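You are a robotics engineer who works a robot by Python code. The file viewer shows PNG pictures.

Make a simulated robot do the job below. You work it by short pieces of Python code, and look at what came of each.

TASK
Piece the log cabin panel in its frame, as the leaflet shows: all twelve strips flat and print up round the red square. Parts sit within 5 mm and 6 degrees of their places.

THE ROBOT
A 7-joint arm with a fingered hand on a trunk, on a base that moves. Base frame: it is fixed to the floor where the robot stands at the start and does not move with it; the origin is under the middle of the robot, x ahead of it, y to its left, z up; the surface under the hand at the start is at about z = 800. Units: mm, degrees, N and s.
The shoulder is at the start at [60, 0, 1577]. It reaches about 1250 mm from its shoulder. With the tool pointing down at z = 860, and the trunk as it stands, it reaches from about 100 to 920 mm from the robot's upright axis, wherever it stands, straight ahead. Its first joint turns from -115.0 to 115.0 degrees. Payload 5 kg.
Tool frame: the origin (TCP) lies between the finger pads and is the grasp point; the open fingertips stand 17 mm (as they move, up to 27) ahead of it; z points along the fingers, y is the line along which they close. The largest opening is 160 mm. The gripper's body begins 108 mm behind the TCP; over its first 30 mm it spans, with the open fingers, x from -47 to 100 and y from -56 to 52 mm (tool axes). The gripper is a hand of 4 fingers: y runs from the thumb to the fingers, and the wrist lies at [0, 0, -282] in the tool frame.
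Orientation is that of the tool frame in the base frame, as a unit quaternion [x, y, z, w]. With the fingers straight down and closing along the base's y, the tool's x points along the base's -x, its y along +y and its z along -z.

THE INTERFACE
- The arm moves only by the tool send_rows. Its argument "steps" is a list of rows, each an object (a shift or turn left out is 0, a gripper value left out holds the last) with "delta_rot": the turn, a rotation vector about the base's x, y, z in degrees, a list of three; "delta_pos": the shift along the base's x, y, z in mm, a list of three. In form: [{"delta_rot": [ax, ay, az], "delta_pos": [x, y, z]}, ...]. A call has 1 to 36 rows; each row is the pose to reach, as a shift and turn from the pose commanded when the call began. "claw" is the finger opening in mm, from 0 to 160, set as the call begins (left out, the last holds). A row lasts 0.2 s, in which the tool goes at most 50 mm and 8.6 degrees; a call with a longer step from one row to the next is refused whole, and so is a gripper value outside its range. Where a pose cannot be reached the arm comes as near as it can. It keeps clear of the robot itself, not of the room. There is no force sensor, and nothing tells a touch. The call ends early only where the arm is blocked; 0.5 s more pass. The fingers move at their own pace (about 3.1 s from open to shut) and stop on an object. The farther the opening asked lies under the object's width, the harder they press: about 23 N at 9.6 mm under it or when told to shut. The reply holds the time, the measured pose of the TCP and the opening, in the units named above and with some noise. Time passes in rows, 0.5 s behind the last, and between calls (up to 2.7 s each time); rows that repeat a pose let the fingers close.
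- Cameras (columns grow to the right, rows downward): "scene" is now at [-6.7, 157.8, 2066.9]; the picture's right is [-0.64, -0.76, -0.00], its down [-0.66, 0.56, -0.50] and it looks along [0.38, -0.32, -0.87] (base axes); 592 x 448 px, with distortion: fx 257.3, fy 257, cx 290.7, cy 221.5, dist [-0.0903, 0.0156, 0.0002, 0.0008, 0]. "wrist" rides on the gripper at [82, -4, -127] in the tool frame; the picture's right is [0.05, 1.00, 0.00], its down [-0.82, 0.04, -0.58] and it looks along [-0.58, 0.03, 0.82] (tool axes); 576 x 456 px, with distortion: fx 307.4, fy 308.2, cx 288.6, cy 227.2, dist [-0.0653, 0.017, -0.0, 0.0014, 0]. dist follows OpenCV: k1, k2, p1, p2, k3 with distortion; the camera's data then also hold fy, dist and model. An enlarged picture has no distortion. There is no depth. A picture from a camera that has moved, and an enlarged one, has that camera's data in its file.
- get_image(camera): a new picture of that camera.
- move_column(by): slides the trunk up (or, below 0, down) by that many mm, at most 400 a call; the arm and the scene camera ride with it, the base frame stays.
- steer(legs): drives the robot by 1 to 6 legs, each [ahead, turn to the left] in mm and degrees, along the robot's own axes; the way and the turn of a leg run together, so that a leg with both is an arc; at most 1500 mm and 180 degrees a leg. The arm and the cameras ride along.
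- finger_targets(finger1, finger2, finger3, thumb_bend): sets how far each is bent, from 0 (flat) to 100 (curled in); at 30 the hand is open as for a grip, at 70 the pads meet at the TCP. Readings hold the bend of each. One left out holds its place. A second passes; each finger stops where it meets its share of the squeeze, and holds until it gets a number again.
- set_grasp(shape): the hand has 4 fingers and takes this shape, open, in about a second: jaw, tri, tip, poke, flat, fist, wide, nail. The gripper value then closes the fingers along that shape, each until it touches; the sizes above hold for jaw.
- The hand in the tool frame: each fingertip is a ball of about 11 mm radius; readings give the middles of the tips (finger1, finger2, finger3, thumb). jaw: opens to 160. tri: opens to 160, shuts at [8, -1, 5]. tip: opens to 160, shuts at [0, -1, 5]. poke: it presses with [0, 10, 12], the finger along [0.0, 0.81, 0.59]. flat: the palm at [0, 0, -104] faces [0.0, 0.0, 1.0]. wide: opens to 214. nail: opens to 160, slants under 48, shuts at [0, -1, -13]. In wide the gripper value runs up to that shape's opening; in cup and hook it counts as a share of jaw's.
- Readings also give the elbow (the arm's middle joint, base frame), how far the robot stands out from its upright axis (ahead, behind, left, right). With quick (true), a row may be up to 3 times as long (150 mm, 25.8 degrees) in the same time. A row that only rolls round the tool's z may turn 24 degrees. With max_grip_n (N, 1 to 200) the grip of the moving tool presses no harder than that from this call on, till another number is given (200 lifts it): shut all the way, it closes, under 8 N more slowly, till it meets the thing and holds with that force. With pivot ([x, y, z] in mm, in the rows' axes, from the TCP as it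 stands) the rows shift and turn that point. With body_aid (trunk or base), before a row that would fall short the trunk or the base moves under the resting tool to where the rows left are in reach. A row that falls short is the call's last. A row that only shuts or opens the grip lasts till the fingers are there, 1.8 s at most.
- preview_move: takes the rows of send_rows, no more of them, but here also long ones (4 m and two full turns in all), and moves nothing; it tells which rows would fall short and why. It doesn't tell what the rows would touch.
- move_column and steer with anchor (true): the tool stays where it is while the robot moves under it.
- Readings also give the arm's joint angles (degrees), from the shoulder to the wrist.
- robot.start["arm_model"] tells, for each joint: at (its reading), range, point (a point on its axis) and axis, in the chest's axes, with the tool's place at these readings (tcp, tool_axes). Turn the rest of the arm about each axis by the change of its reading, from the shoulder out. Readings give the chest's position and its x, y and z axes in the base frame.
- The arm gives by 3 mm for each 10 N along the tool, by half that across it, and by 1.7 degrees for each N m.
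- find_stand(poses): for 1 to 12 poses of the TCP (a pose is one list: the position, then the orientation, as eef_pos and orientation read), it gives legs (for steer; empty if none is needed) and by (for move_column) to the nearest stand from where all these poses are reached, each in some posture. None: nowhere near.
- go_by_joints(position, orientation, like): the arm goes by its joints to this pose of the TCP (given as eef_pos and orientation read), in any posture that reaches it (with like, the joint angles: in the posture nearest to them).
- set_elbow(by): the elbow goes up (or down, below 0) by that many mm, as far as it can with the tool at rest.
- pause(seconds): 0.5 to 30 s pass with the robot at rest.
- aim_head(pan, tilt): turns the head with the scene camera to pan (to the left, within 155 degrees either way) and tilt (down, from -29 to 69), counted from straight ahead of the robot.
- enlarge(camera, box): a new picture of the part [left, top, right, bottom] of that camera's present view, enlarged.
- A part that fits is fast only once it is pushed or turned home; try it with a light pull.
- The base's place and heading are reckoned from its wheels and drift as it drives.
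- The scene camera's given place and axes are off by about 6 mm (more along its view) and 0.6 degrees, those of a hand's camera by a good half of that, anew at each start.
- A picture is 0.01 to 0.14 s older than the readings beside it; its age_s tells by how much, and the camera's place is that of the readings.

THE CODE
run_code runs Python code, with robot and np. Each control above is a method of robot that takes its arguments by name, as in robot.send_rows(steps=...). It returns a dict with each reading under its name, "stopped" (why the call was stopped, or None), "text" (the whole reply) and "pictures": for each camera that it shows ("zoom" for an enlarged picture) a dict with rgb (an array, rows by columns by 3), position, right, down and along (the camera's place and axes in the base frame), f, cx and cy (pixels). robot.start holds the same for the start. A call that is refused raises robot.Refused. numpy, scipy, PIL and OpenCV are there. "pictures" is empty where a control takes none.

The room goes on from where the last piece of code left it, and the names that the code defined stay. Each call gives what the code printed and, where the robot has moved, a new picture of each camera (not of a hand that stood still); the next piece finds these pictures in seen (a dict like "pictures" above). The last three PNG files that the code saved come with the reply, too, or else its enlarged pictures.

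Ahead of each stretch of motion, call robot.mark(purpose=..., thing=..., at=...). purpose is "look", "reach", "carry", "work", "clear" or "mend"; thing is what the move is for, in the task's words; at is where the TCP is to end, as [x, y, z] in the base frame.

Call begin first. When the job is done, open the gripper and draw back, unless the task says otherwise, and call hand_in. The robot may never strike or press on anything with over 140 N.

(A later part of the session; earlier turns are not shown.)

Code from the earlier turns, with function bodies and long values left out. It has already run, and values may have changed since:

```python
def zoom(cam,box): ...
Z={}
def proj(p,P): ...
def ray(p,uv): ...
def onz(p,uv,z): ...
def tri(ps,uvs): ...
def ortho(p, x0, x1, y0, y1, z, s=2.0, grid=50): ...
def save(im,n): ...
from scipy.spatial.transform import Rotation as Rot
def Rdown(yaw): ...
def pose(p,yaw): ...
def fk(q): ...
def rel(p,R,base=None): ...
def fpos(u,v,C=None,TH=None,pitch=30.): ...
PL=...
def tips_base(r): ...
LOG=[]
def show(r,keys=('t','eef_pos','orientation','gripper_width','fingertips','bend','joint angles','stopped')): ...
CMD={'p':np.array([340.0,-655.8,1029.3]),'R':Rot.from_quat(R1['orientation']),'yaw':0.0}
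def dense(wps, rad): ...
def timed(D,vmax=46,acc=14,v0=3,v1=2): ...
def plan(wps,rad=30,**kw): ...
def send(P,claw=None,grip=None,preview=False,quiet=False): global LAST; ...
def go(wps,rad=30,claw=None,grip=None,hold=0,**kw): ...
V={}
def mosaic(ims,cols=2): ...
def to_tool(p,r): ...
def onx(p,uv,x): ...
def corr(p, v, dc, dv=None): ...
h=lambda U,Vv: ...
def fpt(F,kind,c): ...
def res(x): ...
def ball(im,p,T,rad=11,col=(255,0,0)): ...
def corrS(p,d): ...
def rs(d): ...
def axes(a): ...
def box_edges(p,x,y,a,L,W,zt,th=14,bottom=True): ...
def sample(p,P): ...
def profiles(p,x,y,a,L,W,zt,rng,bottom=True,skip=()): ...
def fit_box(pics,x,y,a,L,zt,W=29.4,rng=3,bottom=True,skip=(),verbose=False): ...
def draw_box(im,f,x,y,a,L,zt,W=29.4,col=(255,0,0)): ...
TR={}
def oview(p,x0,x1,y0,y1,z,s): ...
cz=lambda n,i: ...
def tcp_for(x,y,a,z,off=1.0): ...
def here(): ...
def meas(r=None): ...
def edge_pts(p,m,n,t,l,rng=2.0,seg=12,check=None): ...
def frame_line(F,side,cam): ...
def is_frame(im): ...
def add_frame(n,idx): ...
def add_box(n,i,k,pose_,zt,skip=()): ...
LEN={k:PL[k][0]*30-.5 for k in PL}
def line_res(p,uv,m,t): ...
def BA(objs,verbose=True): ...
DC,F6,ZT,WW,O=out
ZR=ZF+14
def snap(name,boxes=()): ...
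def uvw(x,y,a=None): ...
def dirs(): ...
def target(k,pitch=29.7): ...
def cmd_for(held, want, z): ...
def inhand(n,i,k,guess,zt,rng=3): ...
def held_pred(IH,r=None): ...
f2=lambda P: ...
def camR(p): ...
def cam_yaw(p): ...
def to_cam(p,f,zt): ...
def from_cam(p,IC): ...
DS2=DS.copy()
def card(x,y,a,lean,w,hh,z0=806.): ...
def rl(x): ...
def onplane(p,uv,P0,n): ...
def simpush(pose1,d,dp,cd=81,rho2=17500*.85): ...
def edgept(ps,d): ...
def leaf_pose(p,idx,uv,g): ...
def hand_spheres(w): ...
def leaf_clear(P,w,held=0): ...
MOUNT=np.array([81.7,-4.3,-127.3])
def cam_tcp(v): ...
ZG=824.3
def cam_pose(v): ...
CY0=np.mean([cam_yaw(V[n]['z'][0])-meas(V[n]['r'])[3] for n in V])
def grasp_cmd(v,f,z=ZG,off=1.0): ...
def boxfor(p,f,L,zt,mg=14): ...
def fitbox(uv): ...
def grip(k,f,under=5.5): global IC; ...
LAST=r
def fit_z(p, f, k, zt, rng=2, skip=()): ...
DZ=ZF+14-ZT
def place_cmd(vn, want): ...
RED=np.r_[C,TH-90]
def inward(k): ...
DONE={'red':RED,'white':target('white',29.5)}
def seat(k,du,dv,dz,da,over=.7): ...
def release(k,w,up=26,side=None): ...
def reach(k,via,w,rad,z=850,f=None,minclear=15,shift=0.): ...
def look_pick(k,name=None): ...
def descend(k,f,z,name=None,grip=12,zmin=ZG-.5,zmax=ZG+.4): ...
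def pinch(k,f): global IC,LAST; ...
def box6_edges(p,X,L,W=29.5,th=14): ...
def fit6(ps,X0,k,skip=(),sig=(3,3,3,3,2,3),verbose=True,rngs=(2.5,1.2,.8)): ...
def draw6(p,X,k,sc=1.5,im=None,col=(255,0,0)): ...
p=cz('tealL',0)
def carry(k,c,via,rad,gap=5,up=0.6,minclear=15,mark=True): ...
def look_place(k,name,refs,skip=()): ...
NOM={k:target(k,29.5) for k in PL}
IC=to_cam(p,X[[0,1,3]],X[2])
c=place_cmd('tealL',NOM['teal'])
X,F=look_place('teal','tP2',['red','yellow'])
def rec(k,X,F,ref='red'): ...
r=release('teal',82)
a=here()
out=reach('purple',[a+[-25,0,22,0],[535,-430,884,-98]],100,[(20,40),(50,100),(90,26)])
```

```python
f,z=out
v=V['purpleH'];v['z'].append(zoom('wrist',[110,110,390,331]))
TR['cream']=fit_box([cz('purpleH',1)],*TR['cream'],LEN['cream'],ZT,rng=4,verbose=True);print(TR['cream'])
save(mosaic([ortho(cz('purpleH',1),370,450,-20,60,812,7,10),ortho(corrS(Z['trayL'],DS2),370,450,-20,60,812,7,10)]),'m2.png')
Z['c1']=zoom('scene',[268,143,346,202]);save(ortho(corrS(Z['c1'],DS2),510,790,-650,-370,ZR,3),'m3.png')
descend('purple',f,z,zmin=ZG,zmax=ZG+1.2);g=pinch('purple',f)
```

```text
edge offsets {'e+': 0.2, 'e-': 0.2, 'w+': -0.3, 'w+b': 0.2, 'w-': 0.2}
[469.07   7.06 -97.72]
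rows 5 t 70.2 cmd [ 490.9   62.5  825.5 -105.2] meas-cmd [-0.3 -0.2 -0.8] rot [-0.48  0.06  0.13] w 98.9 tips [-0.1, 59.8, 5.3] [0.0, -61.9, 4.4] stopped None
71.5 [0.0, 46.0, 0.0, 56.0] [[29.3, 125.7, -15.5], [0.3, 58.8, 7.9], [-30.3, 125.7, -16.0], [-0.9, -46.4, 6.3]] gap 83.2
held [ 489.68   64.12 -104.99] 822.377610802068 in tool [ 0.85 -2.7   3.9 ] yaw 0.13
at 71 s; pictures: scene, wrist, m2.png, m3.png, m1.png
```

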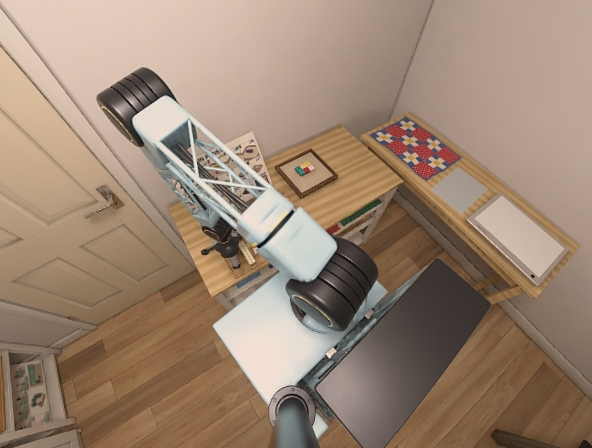

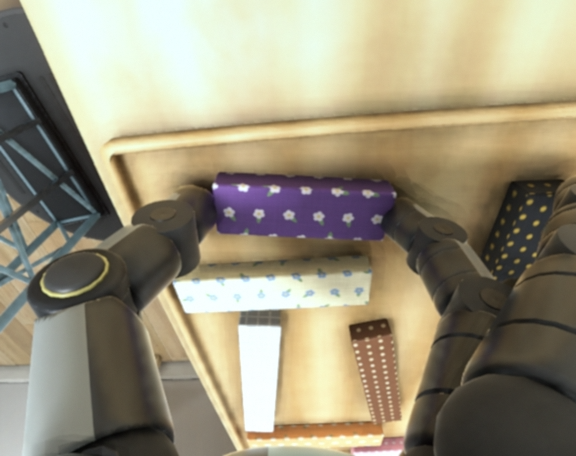

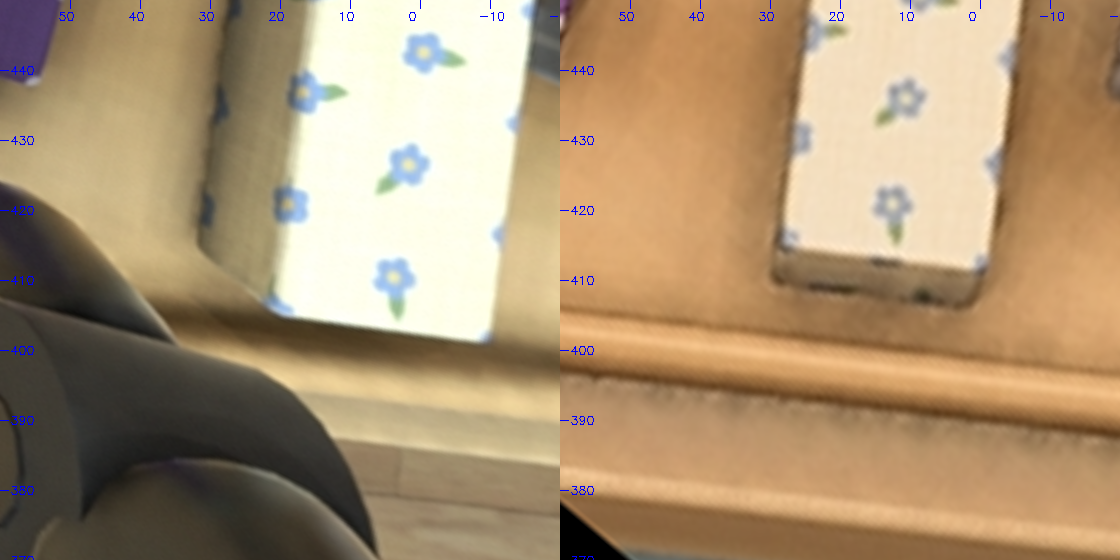

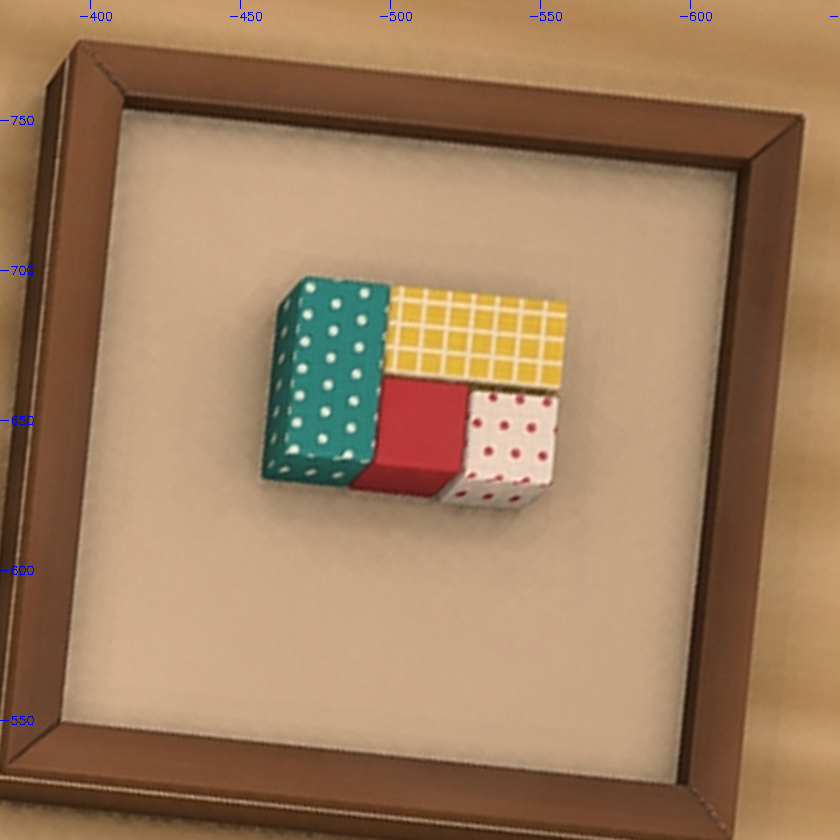

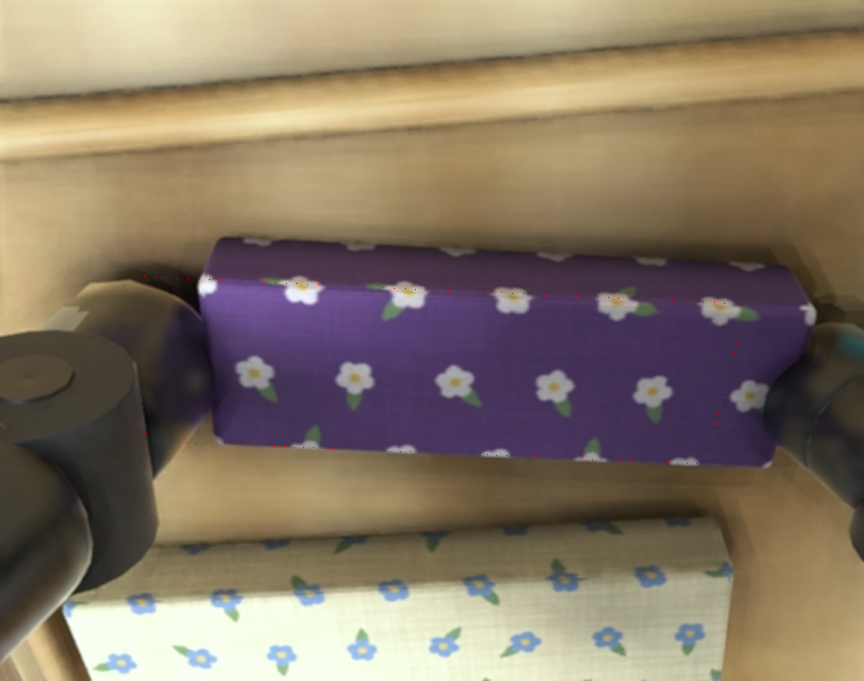

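```python
def held_fit(k,name,f):
    global IC
    v=V[name];r=v['r'];m=cam_pose(v);mid=(r['fingertips'][1][1]+r['fingertips'][3][1])/2
    e,w=axes(f[2]);f=np.array(f,float);f[:2]+=e[:2]*((m[:2]+mid*axes(m[3])[0][:2]-f[:2])@e[:2])
    v['z']=[zoom('wrist',boxfor(v['full'],f,LEN[k],ZT))];p=cz(name,0)
    g=fit_box([p],*f,LEN[k],ZT,rng=3);X=fit6([p],[*g[:2],ZT,g[2],0,0],k,rngs=(1.5,1.,.8));IC=to_cam(p,X[[0,1,3]],X[2])
    print('in tool',Rdown(m[3]).inv().apply(X[:3]-m[:3]),'yaw',round(X[3]-m[3],2));save(draw6(p,X,k),'m1.png');return X
def pinch(k,f,f2=70,tb=70):
    global LAST
    r=robot.finger_targets(finger1=0,finger2=f2,finger3=0,thumb_bend=tb);LAST=r
    print(r['t'],r['bend'],r['fingertips'],'gap',round(r['fingertips'][1][1]-r['fingertips'][3][1]-22,1))
    snap(k+'G');return held_fit(k,k+'G',f)
X=held_fit('purple','purpleG',f)
```

```text
fit6 [ 499.78   61.37  822.33 -104.95    0.61   -1.16] sd [0.18 0.15 0.28 0.34 0.57 0.59] med 0.26
in tool [0.83 7.77 3.95] yaw 0.17
at 71 s; pictures: m1.png
```

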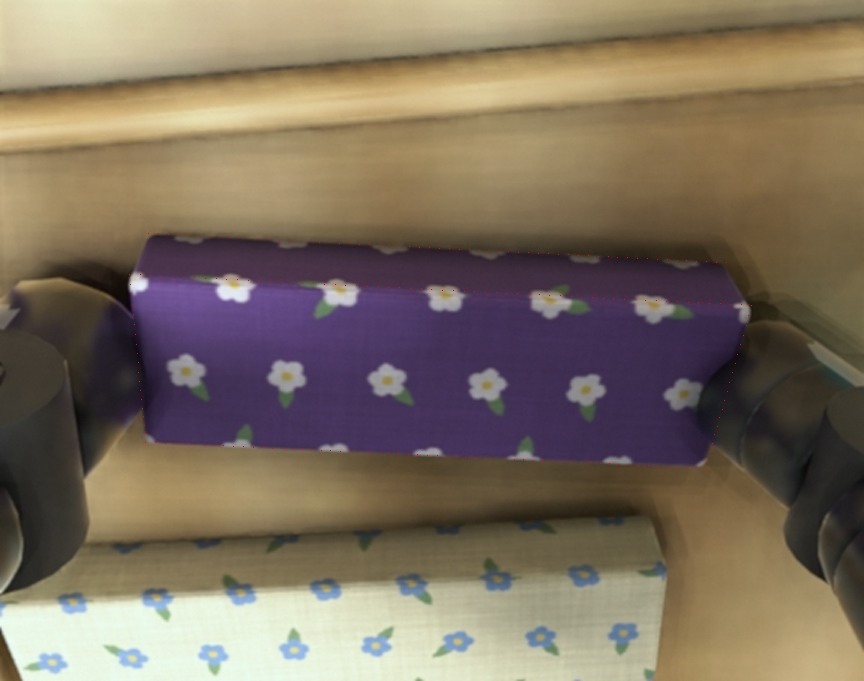

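```python
c=place_cmd('purpleG',NOM['purple']);a=here()
r=carry('purple',c,[a+[0,0,58,0],[590,-440,884,-12]],[(32,70),(90,40),(40,24)],gap=6.5,up=.3)
if r: X,F=look_place('purple','pP1',['red','white','teal']);print(r['fingertips'])
```

```text
[ 616.75 -516.79  838.47   -6.46] 21 (np.float64(62.7), array([ 560., -285.,  884.,  -41.])) every row is in reach
rows 21 t 76.1 cmd [ 610.3 -516.1  838.8   -6.5] meas-cmd [ 0.7  2.2 -0.2] rot [ 0.2  -0.47  0.04] w 161.8 tips [0.3, 58.8, 7.9] [-0.9, -46.4, 6.3] stopped None
[0.0, 46.0, 0.0, 56.0]
held uv [ -2.15 -37.23] z 0.1 dyaw -0.82 tilt [-0.45 -1.08] cam-cmd [-0.98  1.86  0.29  0.  ]
   red uv [-1.36  0.59] vs nominal [-1.36  0.59] dyaw 0.22
   white uv [28.86 -1.33] vs nominal [-0.64 -1.33] dyaw 0.99
   teal uv [-30.83  15.26] vs nominal [-1.33  0.51] dyaw 0.08
[[29.3, 125.7, -15.5], [0.3, 58.8, 7.9], [-30.3, 125.7, -16.0], [-0.9, -46.4, 6.3]]
at 76 s; pictures: scene, wrist, m1.png
```

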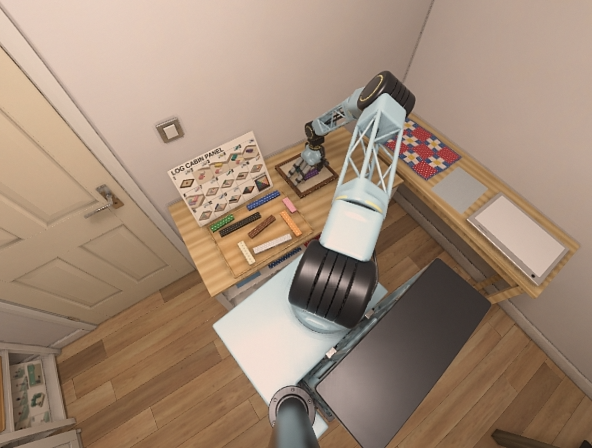

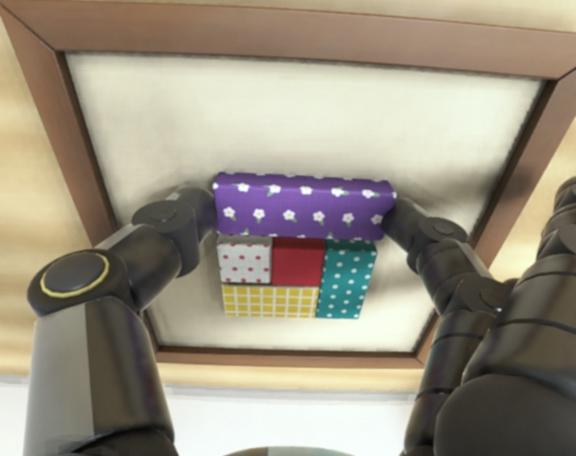

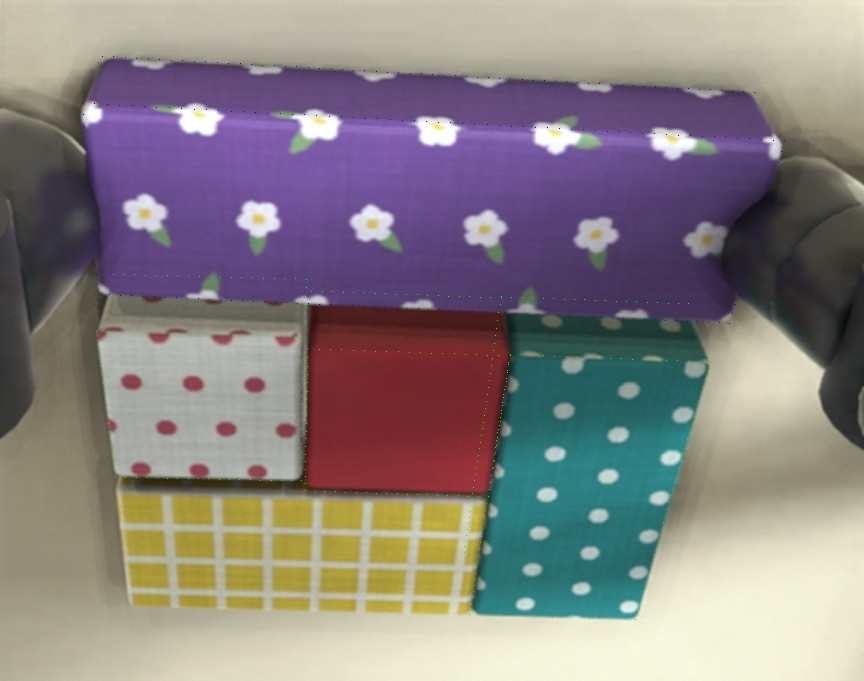

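```python
r=seat('purple',1.1,8.3,-.1,.8,over=1.8)
X,F=look_place('purple','pP2',['red','white','teal','yellow'])
```

```text
rows 4 t 77.2 cmd [ 620.2 -518.3  838.7   -5.7] meas-cmd [-1.5 -0.3 -0.1] rot [-0.01 -0.11 -0.52] w 161.8 tips [0.3, 58.8, 7.9] [-0.9, -46.4, 6.3] stopped None
held uv [  1.11 -30.14] z 0.6 dyaw -0.38 tilt [-0.56 -0.73] cam-cmd [-3.47 -0.36  1.   -0.37]
   red uv [-0.07  0.49] vs nominal [-0.07  0.49] dyaw -1.8
   white uv [30.28  0.54] vs nominal [0.78 0.54] dyaw 0.18
   teal uv [-29.86  15.87] vs nominal [-0.36  1.12] dyaw -0.03
   yellow uv [14.91 30.83] vs nominal [0.16 1.33] dyaw 0.18
at 77 s; pictures: scene, wrist, m1.png
```

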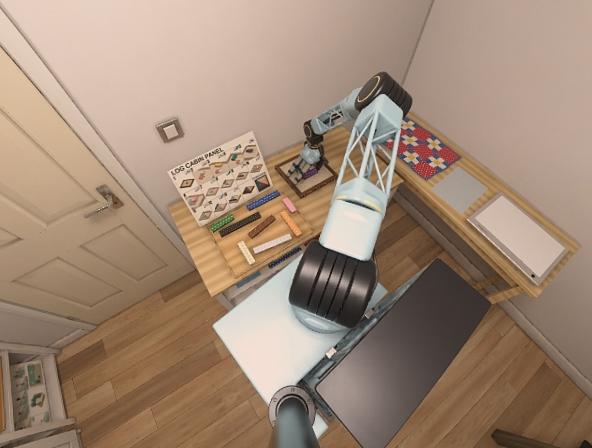

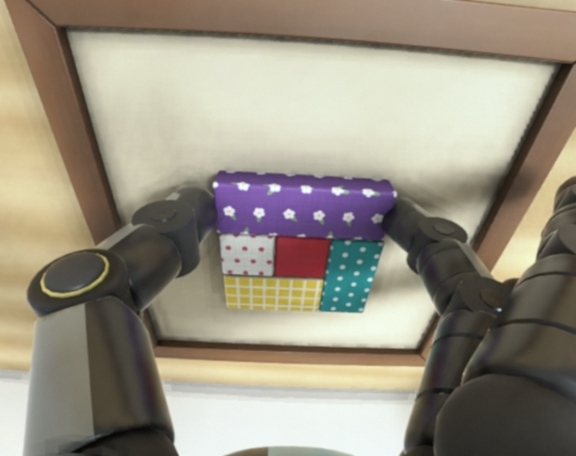

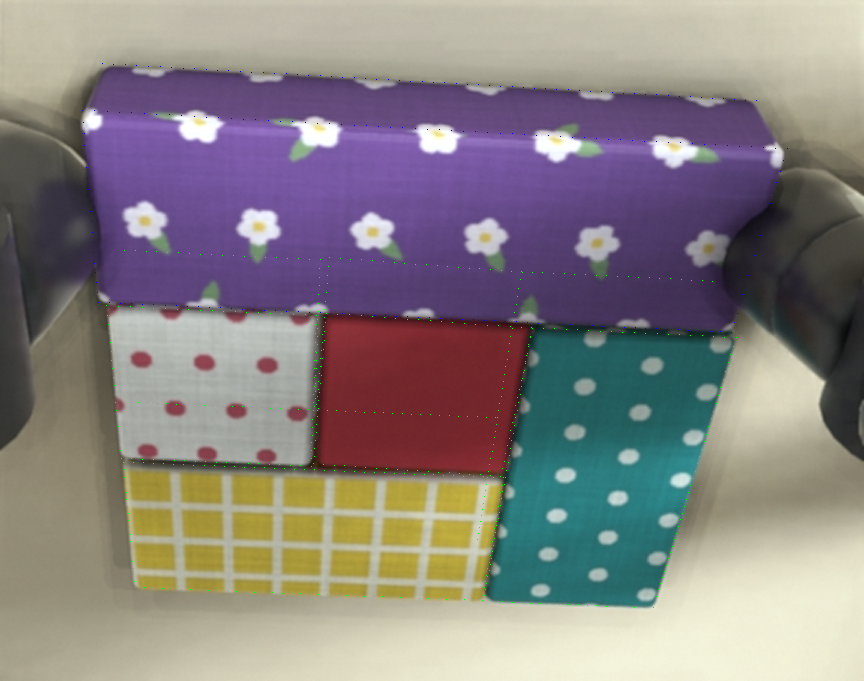

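```python
rec('purple',X,F)
r=release('purple',115)
a=here()
out=reach('pink',[a+[-25,12,22,-4],[540,-400,884,-70]],100,[(20,40),(60,60),(50,26)])
```

```text
rows 5 t 79.7 cmd [ 620.2 -518.3  864.7   -5.7] meas-cmd [ 0.3  0.5 -0.5] rot [-0.01 -0.11 -0.52] w 118.9 tips [0.2, 69.9, 6.6] [0.1, -70.0, 4.0] stopped None
tip [1.0, 41.0, 1.0, 41.0]
17 (np.float64(36.1), array([ 542., -303.,  850.,  -98.])) every row is in reach
rows 17 t 83.6 cmd [ 541.7 -302.9  850.   -98.2] meas-cmd [1.  2.2 1.6] rot [-0.25 -0.06 -0.28] w 100.1 tips [0.4, 60.4, 6.4] [0.4, -63.0, 3.8] stopped None
pink [ 538.92 -302.08  -98.15] z 823.1 was [ 540.7  -302.76  -98.15] cam-cmd [-0.28  1.6   1.35 -0.11]
at 84 s; pictures: scene, wrist, m1.png
```

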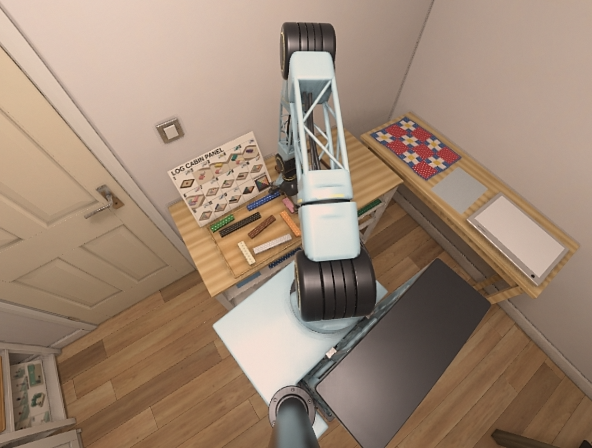

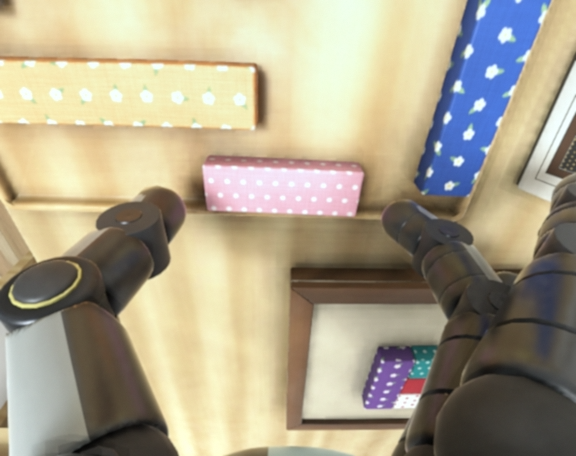

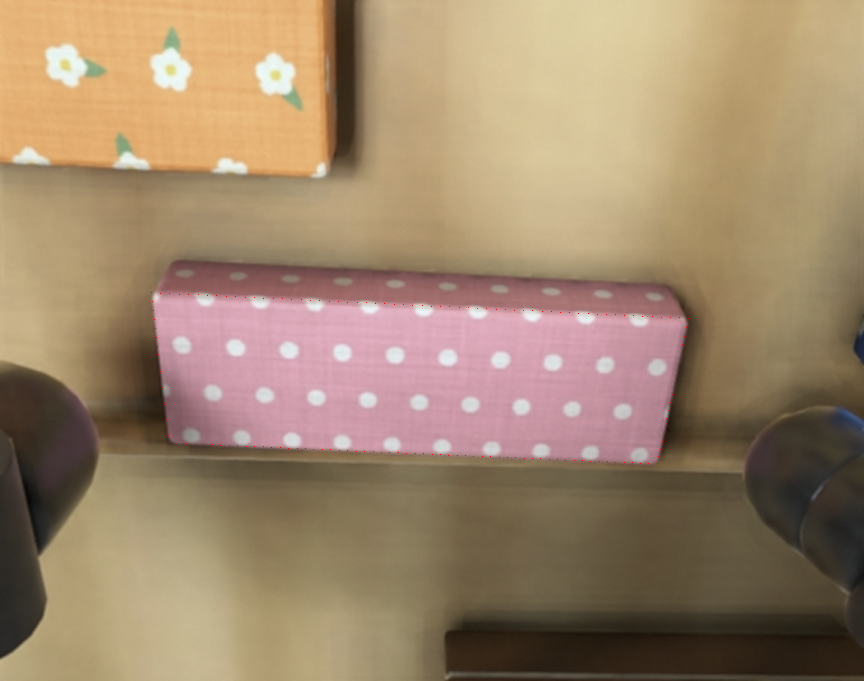

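```python
def take(k,f,z,name=None,under=7,pre=None,rad=10):
    global LAST
    v=V[name or k+'H'];c=grasp_cmd(v,f);c[2]=np.clip(here()[2]+(z+2.0-cam_pose(v)[2]),ZG-.5,ZG+.6)
    go((pre(c) if pre else [c+[0,0,12,0]])+[c+[0,0,1.2,0]],rad=rad,acc=5,v0=2,v1=1.5,grip=14)
    r=send([c],claw=LEN[k]-under);print(r['bend'])
    if r['gripper_width']>LEN[k]-2: r=send([c]);print(r['bend'])
    r=robot.finger_targets(finger1=0,finger3=0);LAST=r
    print(r['t'],r['bend'],r['fingertips'],'gap',round(r['fingertips'][1][1]-r['fingertips'][3][1]-22,1))
    snap(k+'G');return held_fit(k,k+'G',f)
f,z=out
X=take('pink',f,z)
```

```text
rows 5 t 84.9 cmd [ 540.2 -303.8  825.   -98. ] meas-cmd [ 0.8  1.3 -0.2] rot [-0.25 -0.06 -0.4 ] w 100.1 tips [0.4, 60.4, 6.4] [0.4, -63.0, 3.8] stopped None
rows 1 t 85.6 cmd [ 540.2 -303.8  823.8  -98. ] meas-cmd [1.  0.9 0.7] rot [-0.25 -0.06 -0.4 ] w 92.7 tips [-0.1, 56.2, 6.2] [0.4, -58.9, 3.7] stopped None
[1.0, 48.0, 3.0, 46.0]
rows 1 t 86.3 cmd [ 540.2 -303.8  823.8  -98. ] meas-cmd [1.  0.9 0.6] rot [-0.25 -0.06 -0.4 ] w 83.8 tips [0.7, 50.2, 5.5] [0.6, -56.6, 4.1] stopped None
[9.0, 50.0, 11.0, 48.0]
87.3 [0.0, 50.0, 7.0, 48.0] [[29.8, 126.4, -16.8], [-0.3, 51.8, 6.2], [-29.0, 117.4, -7.7], [0.6, -56.6, 4.1]] gap 86.4
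Traceback (most recent call last):
  File "code54", line 12, in <module>
    X=take('pink',f,z)
  File "code54", line 10, in take
    snap(k+'G');return held_fit(k,k+'G',f)
                       ~~~~~~~~^^^^^^^^^^^
  File "code50", line 4, in held_fit
    v=V[name];r=v['r'];m=cam_pose(v);mid=(r['fingertips'][1][1]+r['fingertips'][3][1])/2
                         ~~~~~~~~^^^
  File "code38", line 4, in cam_pose
    y=cam_yaw(v['z'][0])-CY0;return np.r_[cam_tcp(v),y]
              ~~~~~~^^^
IndexError: list index out of range
at 87 s; pictures: scene, wrist
```

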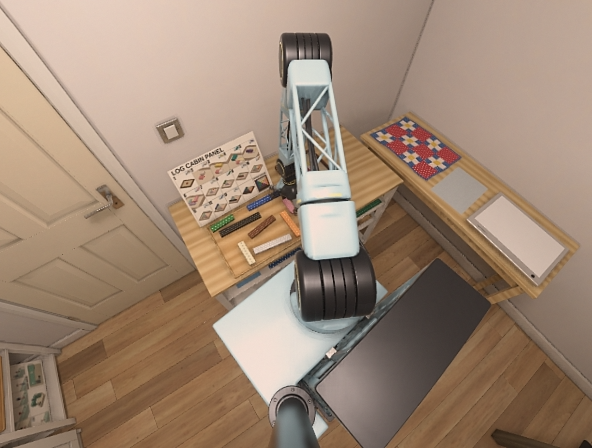

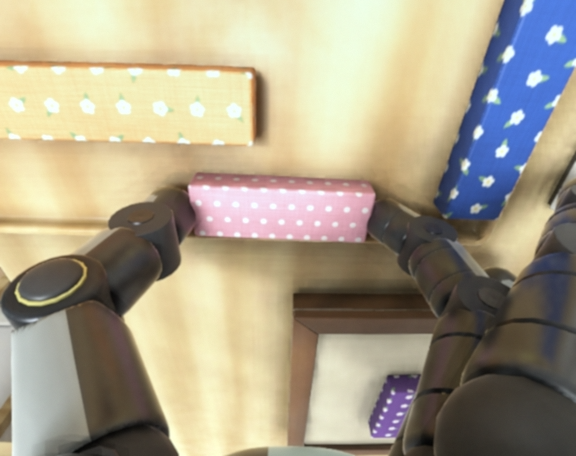

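```python
def snap(name,boxes=()):
    v={'r':{k:x for k,x in LAST.items() if k!='pictures'},'cmd':(CMD['p'].copy(),CMD['yaw'])}
    v['Rt']=Rot.from_quat(v['r']['orientation'])
    v['raw']=robot.get_image(camera='wrist')['pictures']['wrist'];v['full']=corr(v['raw'],v,DC)
    v['z']=[zoom('wrist',b) for b in boxes]
    V[name]=v;return v
def cam_pose(v):
    p=v['raw'] if 'raw' in v else v['z'][0]
    return np.r_[p['position']-v['Rt'].apply(MOUNT),cam_yaw(p)-CY0]
snap('pinkG');X=held_fit('pink','pinkG',f)
DONE['red']=RED
c=place_cmd('pinkG',NOM['pink']);a=here()
r=carry('pink',c,[a+[0,0,60,0],[560,-470,886,-97]],[(34,60),(60,50),(50,24)],gap=6,up=.5)
if r: X,F=look_place('pink','kP1',['red','white','yellow','purple']);print(r['fingertips'])
```

```text
fit6 [ 537.56 -301.31  822.9   -98.29   -0.     -0.5 ] sd [0.14 0.11 0.17 0.28 0.46 0.46] med 0.14
in tool [ 1.37 -2.94  0.86] yaw 0.05
[ 642.4  -572.53  836.77  -96.34] 14 (np.float64(24.4), array([ 540., -304.,  824.,  -98.])) every row is in reach
rows 14 t 90.6 cmd [ 641.7 -578.5  837.3  -96.3] meas-cmd [-0.   0.3 -0.8] rot [-0.17 -0.15  0.02] w 172.4 tips [-0.3, 51.8, 6.2] [0.6, -56.6, 4.1] stopped None
[0.0, 50.0, 7.0, 48.0]
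held uv [64.7   1.89] z 0.6 dyaw 0.11 tilt [-0.41 -0.14] cam-cmd [ 1.87  0.44 -0.34  0.2 ]
   red uv [-0.68  2.09] vs nominal [-0.68  2.09] dyaw 0.42
   white uv [28.84  1.34] vs nominal [-0.66  1.34] dyaw 0.48
   yellow uv [13.38 31.73] vs nominal [-1.37  2.23] dyaw 0.45
   purple uv [ -0.53 -28.41] vs nominal [-0.53  1.09] dyaw 0.21
[[29.8, 126.4, -16.8], [-0.3, 51.8, 6.2], [-29.0, 117.4, -7.7], [0.6, -56.6, 4.1]]
at 91 s; pictures: scene, wrist, m1.png
```

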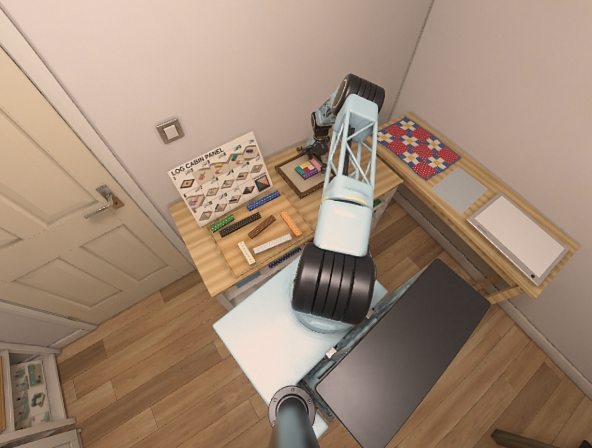

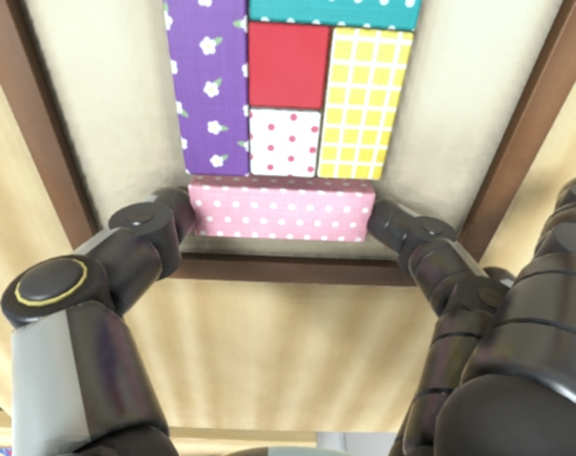

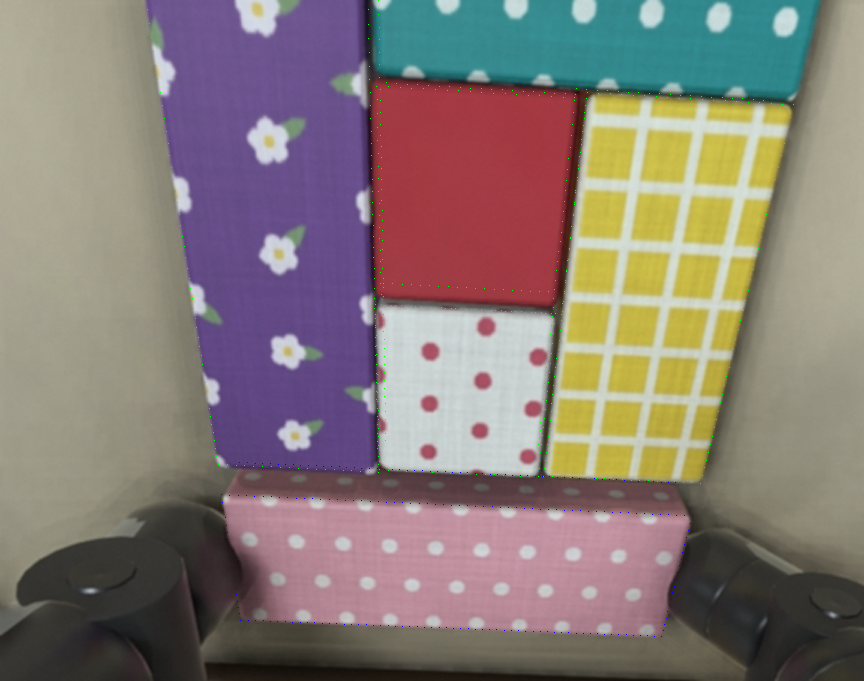

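```python
r=seat('pink',-6.4,-.3,-.6,.25,over=1.8)
X,F=look_place('pink','kP2',['red','white','yellow','purple'])
```

```text
rows 4 t 91.8 cmd [ 642.3 -570.3  836.7  -96.1] meas-cmd [ 0.2 -0.7  0.8] rot [-0.34 -0.31 -0.39] w 172.3 tips [-0.3, 51.8, 6.2] [0.6, -56.6, 4.1] stopped None
held uv [58.19 -0.5 ] z 0.7 dyaw 0.08 tilt [-0.19 -0.96] cam-cmd [-0.52 -1.11  0.5  -0.22]
   red uv [-0.4  -0.54] vs nominal [-0.4  -0.54] dyaw 0.18
   white uv [28.87 -0.54] vs nominal [-0.63 -0.54] dyaw 0.28
   yellow uv [13.77 30.08] vs nominal [-0.98  0.58] dyaw 0.15
   purple uv [ -0.87 -30.14] vs nominal [-0.87 -0.64] dyaw -0.02
at 92 s; pictures: scene, wrist, m1.png
```

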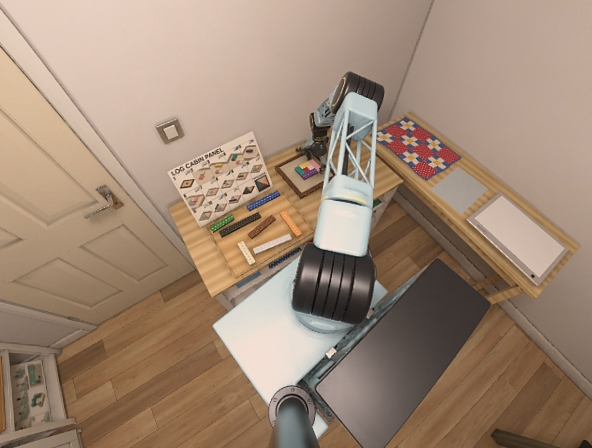

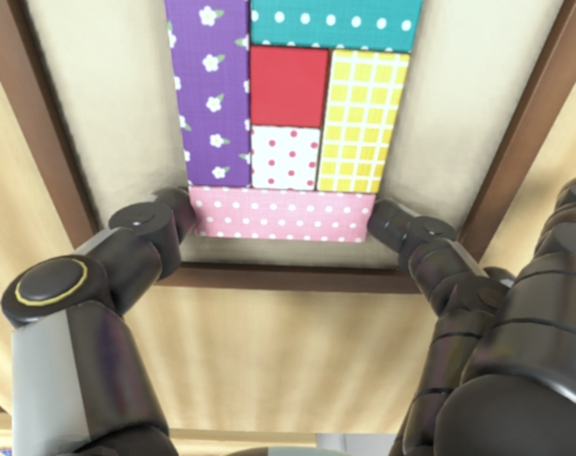

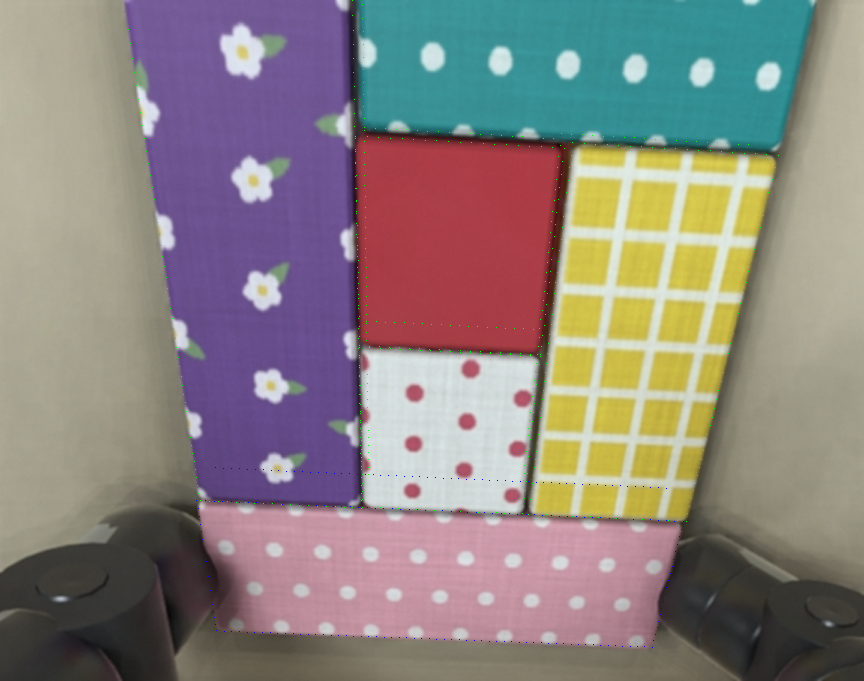

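```python
CMD['tilt']=0.
def Rt_(yaw,tilt): return Rdown(yaw)*Rot.from_euler('x',tilt,degrees=True)
TILT=[0.]
def send(P,claw=None,grip=None,preview=False,quiet=False):
    global LAST
    n=len(P);ts=CMD['tilt']+(TILT[0]-CMD['tilt'])*np.arange(1,n+1)/n
    rows=[rel(p[:3],Rt_(p[3],t),(CMD['p'],CMD['R'])) for p,t in zip(P,ts)]
    if preview: return robot.preview_move(steps=rows)['text'].split('\n')[0][:200]
    kw={}
    if claw is not None: kw['claw']=float(claw)
    if grip is not None: kw['max_grip_n']=grip
    r=robot.send_rows(steps=rows,**kw)
    CMD['p']=np.array(P[-1][:3],float);CMD['R']=Rt_(P[-1][3],ts[-1]);CMD['yaw']=float(P[-1][3]);CMD['tilt']=float(ts[-1])
    LAST=r;LOG.append((np.array(P[-1]),{k:v for k,v in r.items() if k!='pictures'}))
    e=(Rot.from_quat(r['orientation'])*CMD['R'].inv()).as_rotvec(degrees=True)
    print(f"rows {len(P)} t {r['t']} cmd {np.round(P[-1],1)} meas-cmd {np.round(np.array(r['eef_pos'])-CMD['p'],1)} rot {e.round(2)} w {r['gripper_width']} tips {r['fingertips'][1]} {r['fingertips'][3]} stopped {r['stopped']}")
    return r
rec('pink',X,F)
r=release('pink',106)
a=here();TILT[0]=-1.5
out=reach('cream',[a+[-25,8,22,0],[520,-440,884,-97]],128,[(20,40),(60,100),(90,26)],z=852,shift=1)
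```

```text
rows 5 t 94.7 cmd [ 642.3 -570.3  862.7  -96.1] meas-cmd [-0.   1.6 -0.7] rot [-0.17 -0.15 -0.23] w 107.4 tips [0.2, 64.0, 7.2] [-0.2, -65.0, 3.8] stopped None
tip [1.0, 43.0, 3.0, 44.0]
19 (np.float64(63.8), array([ 642., -570.,  863.,  -96.])) every row is in reach
rows 19 t 98.8 cmd [471.1   6.8 852.  -97.7] meas-cmd [-0.6  1.2 -1.2] rot [-0.05  0.2   0.01] w 126.7 tips [-0.1, 74.2, 6.6] [-0.1, -75.7, 3.8] stopped None
cream [469.51   7.92 -98.1 ] z 823.1 was [469.07   7.06 -97.72] cam-cmd [-1.4   1.62  0.44  0.02]
at 99 s; pictures: scene, wrist, m1.png
```

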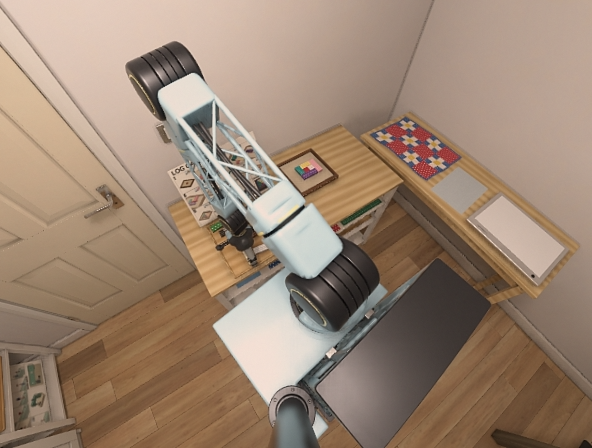

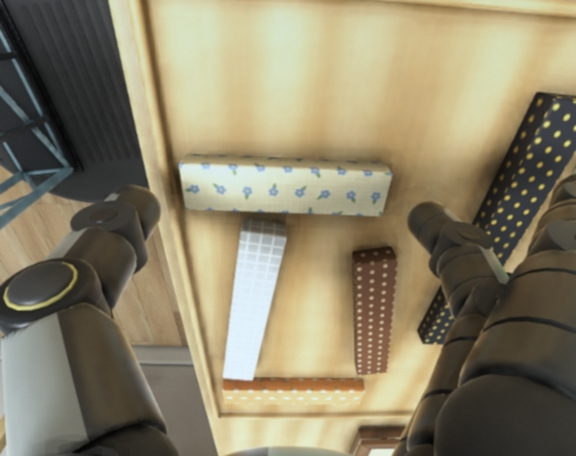

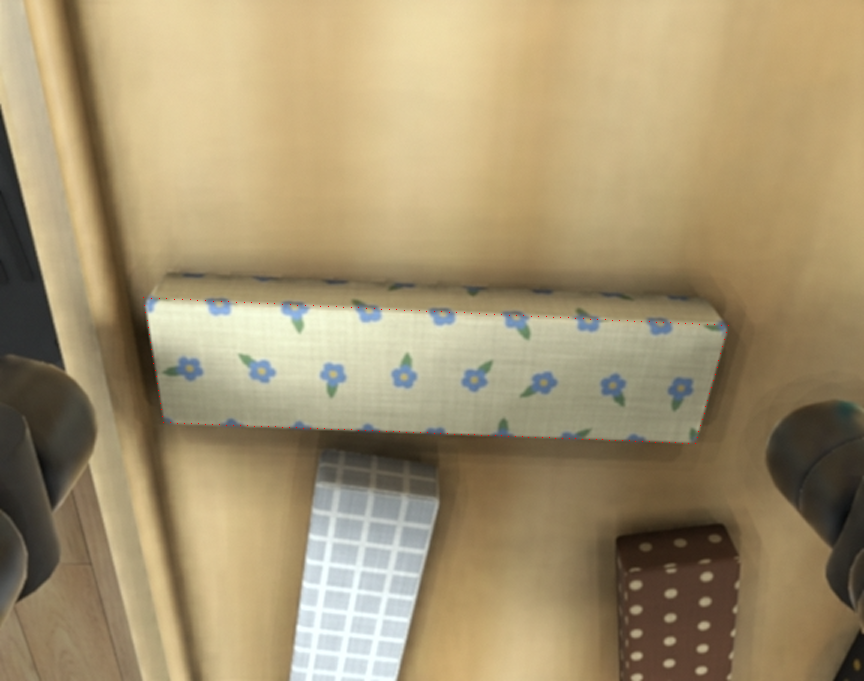

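```python
def rake(k,f,z,sg,zr,zg,push=19,end=16.5,start=0.):
    v=V[k+'H'];c=grasp_cmd(v,f,off=.75);dz=float(np.clip(z-cam_pose(v)[2]+here()[2]-ZT,-.8,.8))*.6
    e=np.r_[axes(f[2])[0],0]*sg;c[2]=0;Z_=lambda h_:np.array([0,0,h_+dz,0])
    go([c+e*start+Z_(zr),c+e*push+Z_(zr-.3),c+e*end+Z_(zg)],rad=[(5,2.5),(1.5,2)],vmax=7,acc=4,v0=3,v1=1.5,grip=14)
    f2=np.array(f);f2[:2]+=e[:2]*(push-5);TR[k]=f2
    return look_pick(k,k+'R')
f,z=out
out=rake('cream',f,z,1,833.3,825.5)
m=cam_pose(V['creamR']);print('in tool',Rdown(m[3]).inv().apply(np.r_[out[0][:2],out[1]]-m[:3]),out[0][2]-m[3])
```

```text
rows 8 t 100.9 cmd [488.    3.9 825.7 -98.1] meas-cmd [0.  0.7 0.6] rot [-0.3  -0.02 -0.08] w 128.0 tips [-0.1, 74.2, 6.6] [-0.7, -75.3, 4.0] stopped None
cream [484.01   5.87 -97.91] z 822.6 was [483.37   5.94 -98.1 ] cam-cmd [-0.33  1.01  0.6  -0.06]
in tool [ 0.46 -3.75  3.66] 0.2740356363444647
at 101 s; pictures: scene, wrist, m1.png
```

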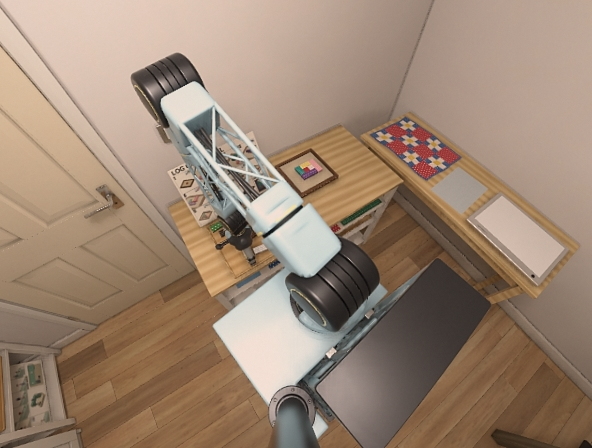

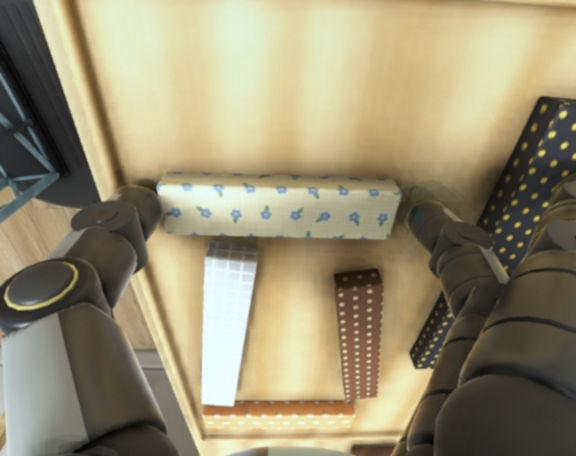

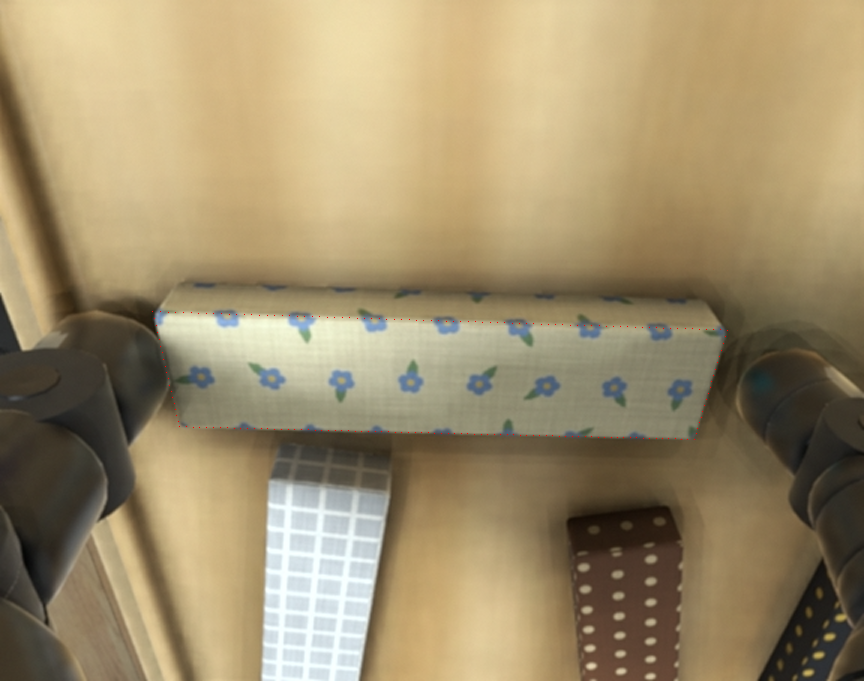

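```python
def close(k,f,dz=-1.,under=7,shift=0.):
    global LAST
    a=here();d=np.r_[axes(a[3])[0][:2]*shift,dz,0]
    r=send(np.array([a+d,a+d,a+d]),claw=LEN[k]-under);print(r['bend'])
    if r['gripper_width']>LEN[k]-2.5: r=send([a+d]);print(r['bend'])
    r=robot.finger_targets(finger1=0,finger3=0);LAST=r
    print(r['t'],r['bend'],r['fingertips'],'gap',round(r['fingertips'][1][1]-r['fingertips'][3][1]-22,1))
    snap(k+'G');return held_fit(k,k+'G',f)
X=close('cream',out[0],-1.1)
```

```text
rows 3 t 101.9 cmd [488.    3.9 824.6 -98.1] meas-cmd [ 0.2  1.9 -1. ] rot [-0.23 -0.11  0.  ] w 119.1 tips [0.4, 69.2, 6.9] [-0.3, -71.9, 4.0] stopped None
[1.0, 41.0, 2.0, 40.0]
rows 1 t 102.6 cmd [488.    3.9 824.6 -98.1] meas-cmd [ 0.1  1.9 -0.9] rot [-0.23 -0.11  0.  ] w 115.3 tips [-0.4, 67.4, 7.1] [-1.0, -70.3, 5.2] stopped None
[15.0, 42.0, 16.0, 41.0]
103.5 [3.0, 42.0, 3.0, 41.0] [[30.6, 122.3, -11.3], [-0.4, 67.4, 7.1], [-29.5, 123.0, -12.8], [-0.4, -70.9, 5.9]] gap 116.3
fit6 [485.89   5.38 823.06 -98.14  -0.2   -0.36] sd [0.2  0.11 0.15 0.24 0.37 0.44] med 0.29
in tool [ 0.16 -1.31  1.72] yaw -0.01
at 104 s; pictures: scene, wrist, m1.png
```

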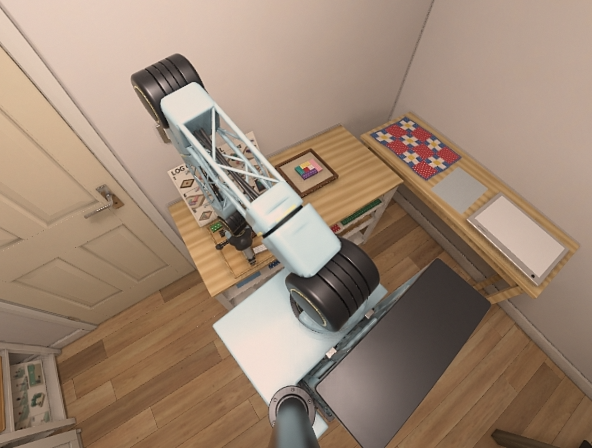

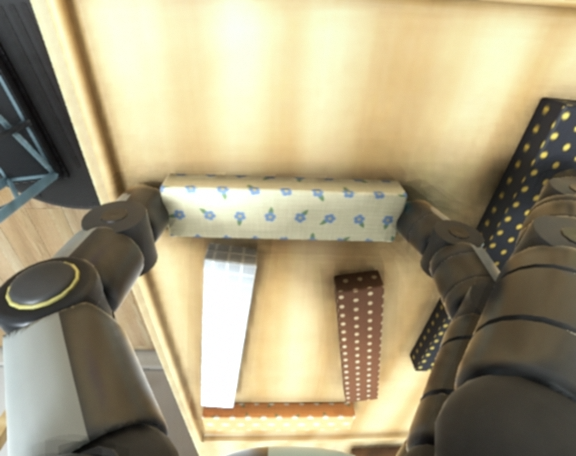

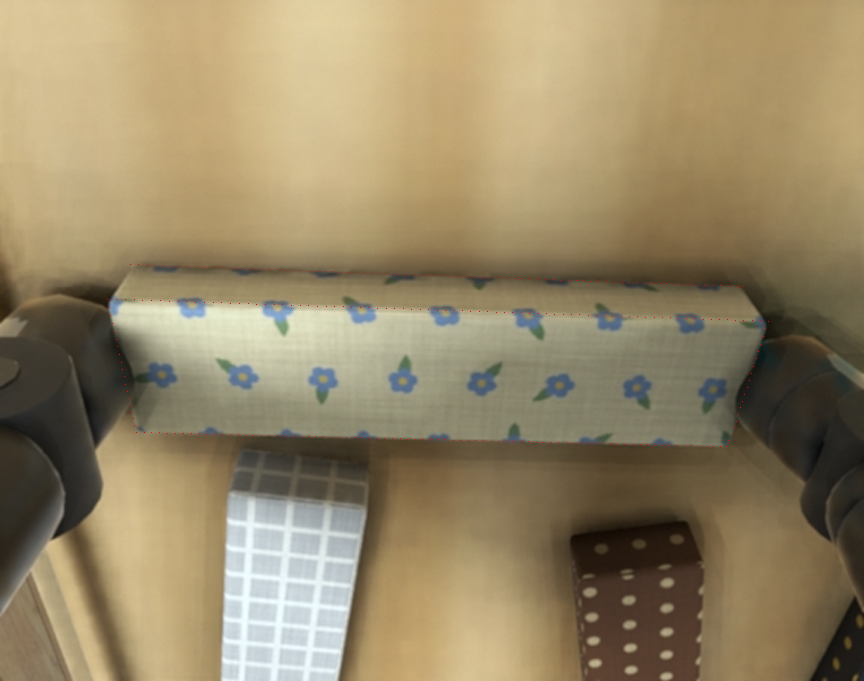

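```python
c=place_cmd('creamG',NOM['cream']);a=here()
r=carry('cream',c,[a+[0,0,60,0],[600,-470,886,-14]],[(34,70),(100,55),(50,24)],gap=6,up=.6)
if r: X,F=look_place('cream','cP1',['red','teal','yellow','pink']);print(r['fingertips'])
```

```text
[ 703.43 -532.05  837.56   -6.28] 21 (np.float64(51.5), array([ 598., -435.,  885.,  -20.])) every row is in reach
rows 21 t 108.1 cmd [ 709.4 -532.7  838.2   -6.3] meas-cmd [-0.6  1.   1.3] rot [ 0.09 -0.38 -0.37] w 180.7 tips [-0.4, 67.4, 7.1] [0.5, -70.2, 5.3] stopped None
[3.0, 42.0, 2.0, 41.0]
held uv [14.16 64.71] z 1.5 dyaw -0.18 tilt [ 0.1 -0.1] cam-cmd [-0.23  0.41  0.94 -0.35]
   red uv [-0.76  1.98] vs nominal [-0.76  1.98] dyaw 0.31
   teal uv [-30.8   16.37] vs nominal [-1.3   1.62] dyaw 0.45
   yellow uv [13.61 31.41] vs nominal [-1.14  1.91] dyaw 0.43
   pink uv [58.46  1.2 ] vs nominal [-0.54  1.2 ] dyaw -0.04
[[30.6, 122.3, -11.3], [-0.4, 67.4, 7.1], [-30.1, 122.7, -13.7], [0.5, -70.2, 5.3]]
at 108 s; pictures: scene, wrist, m1.png
```

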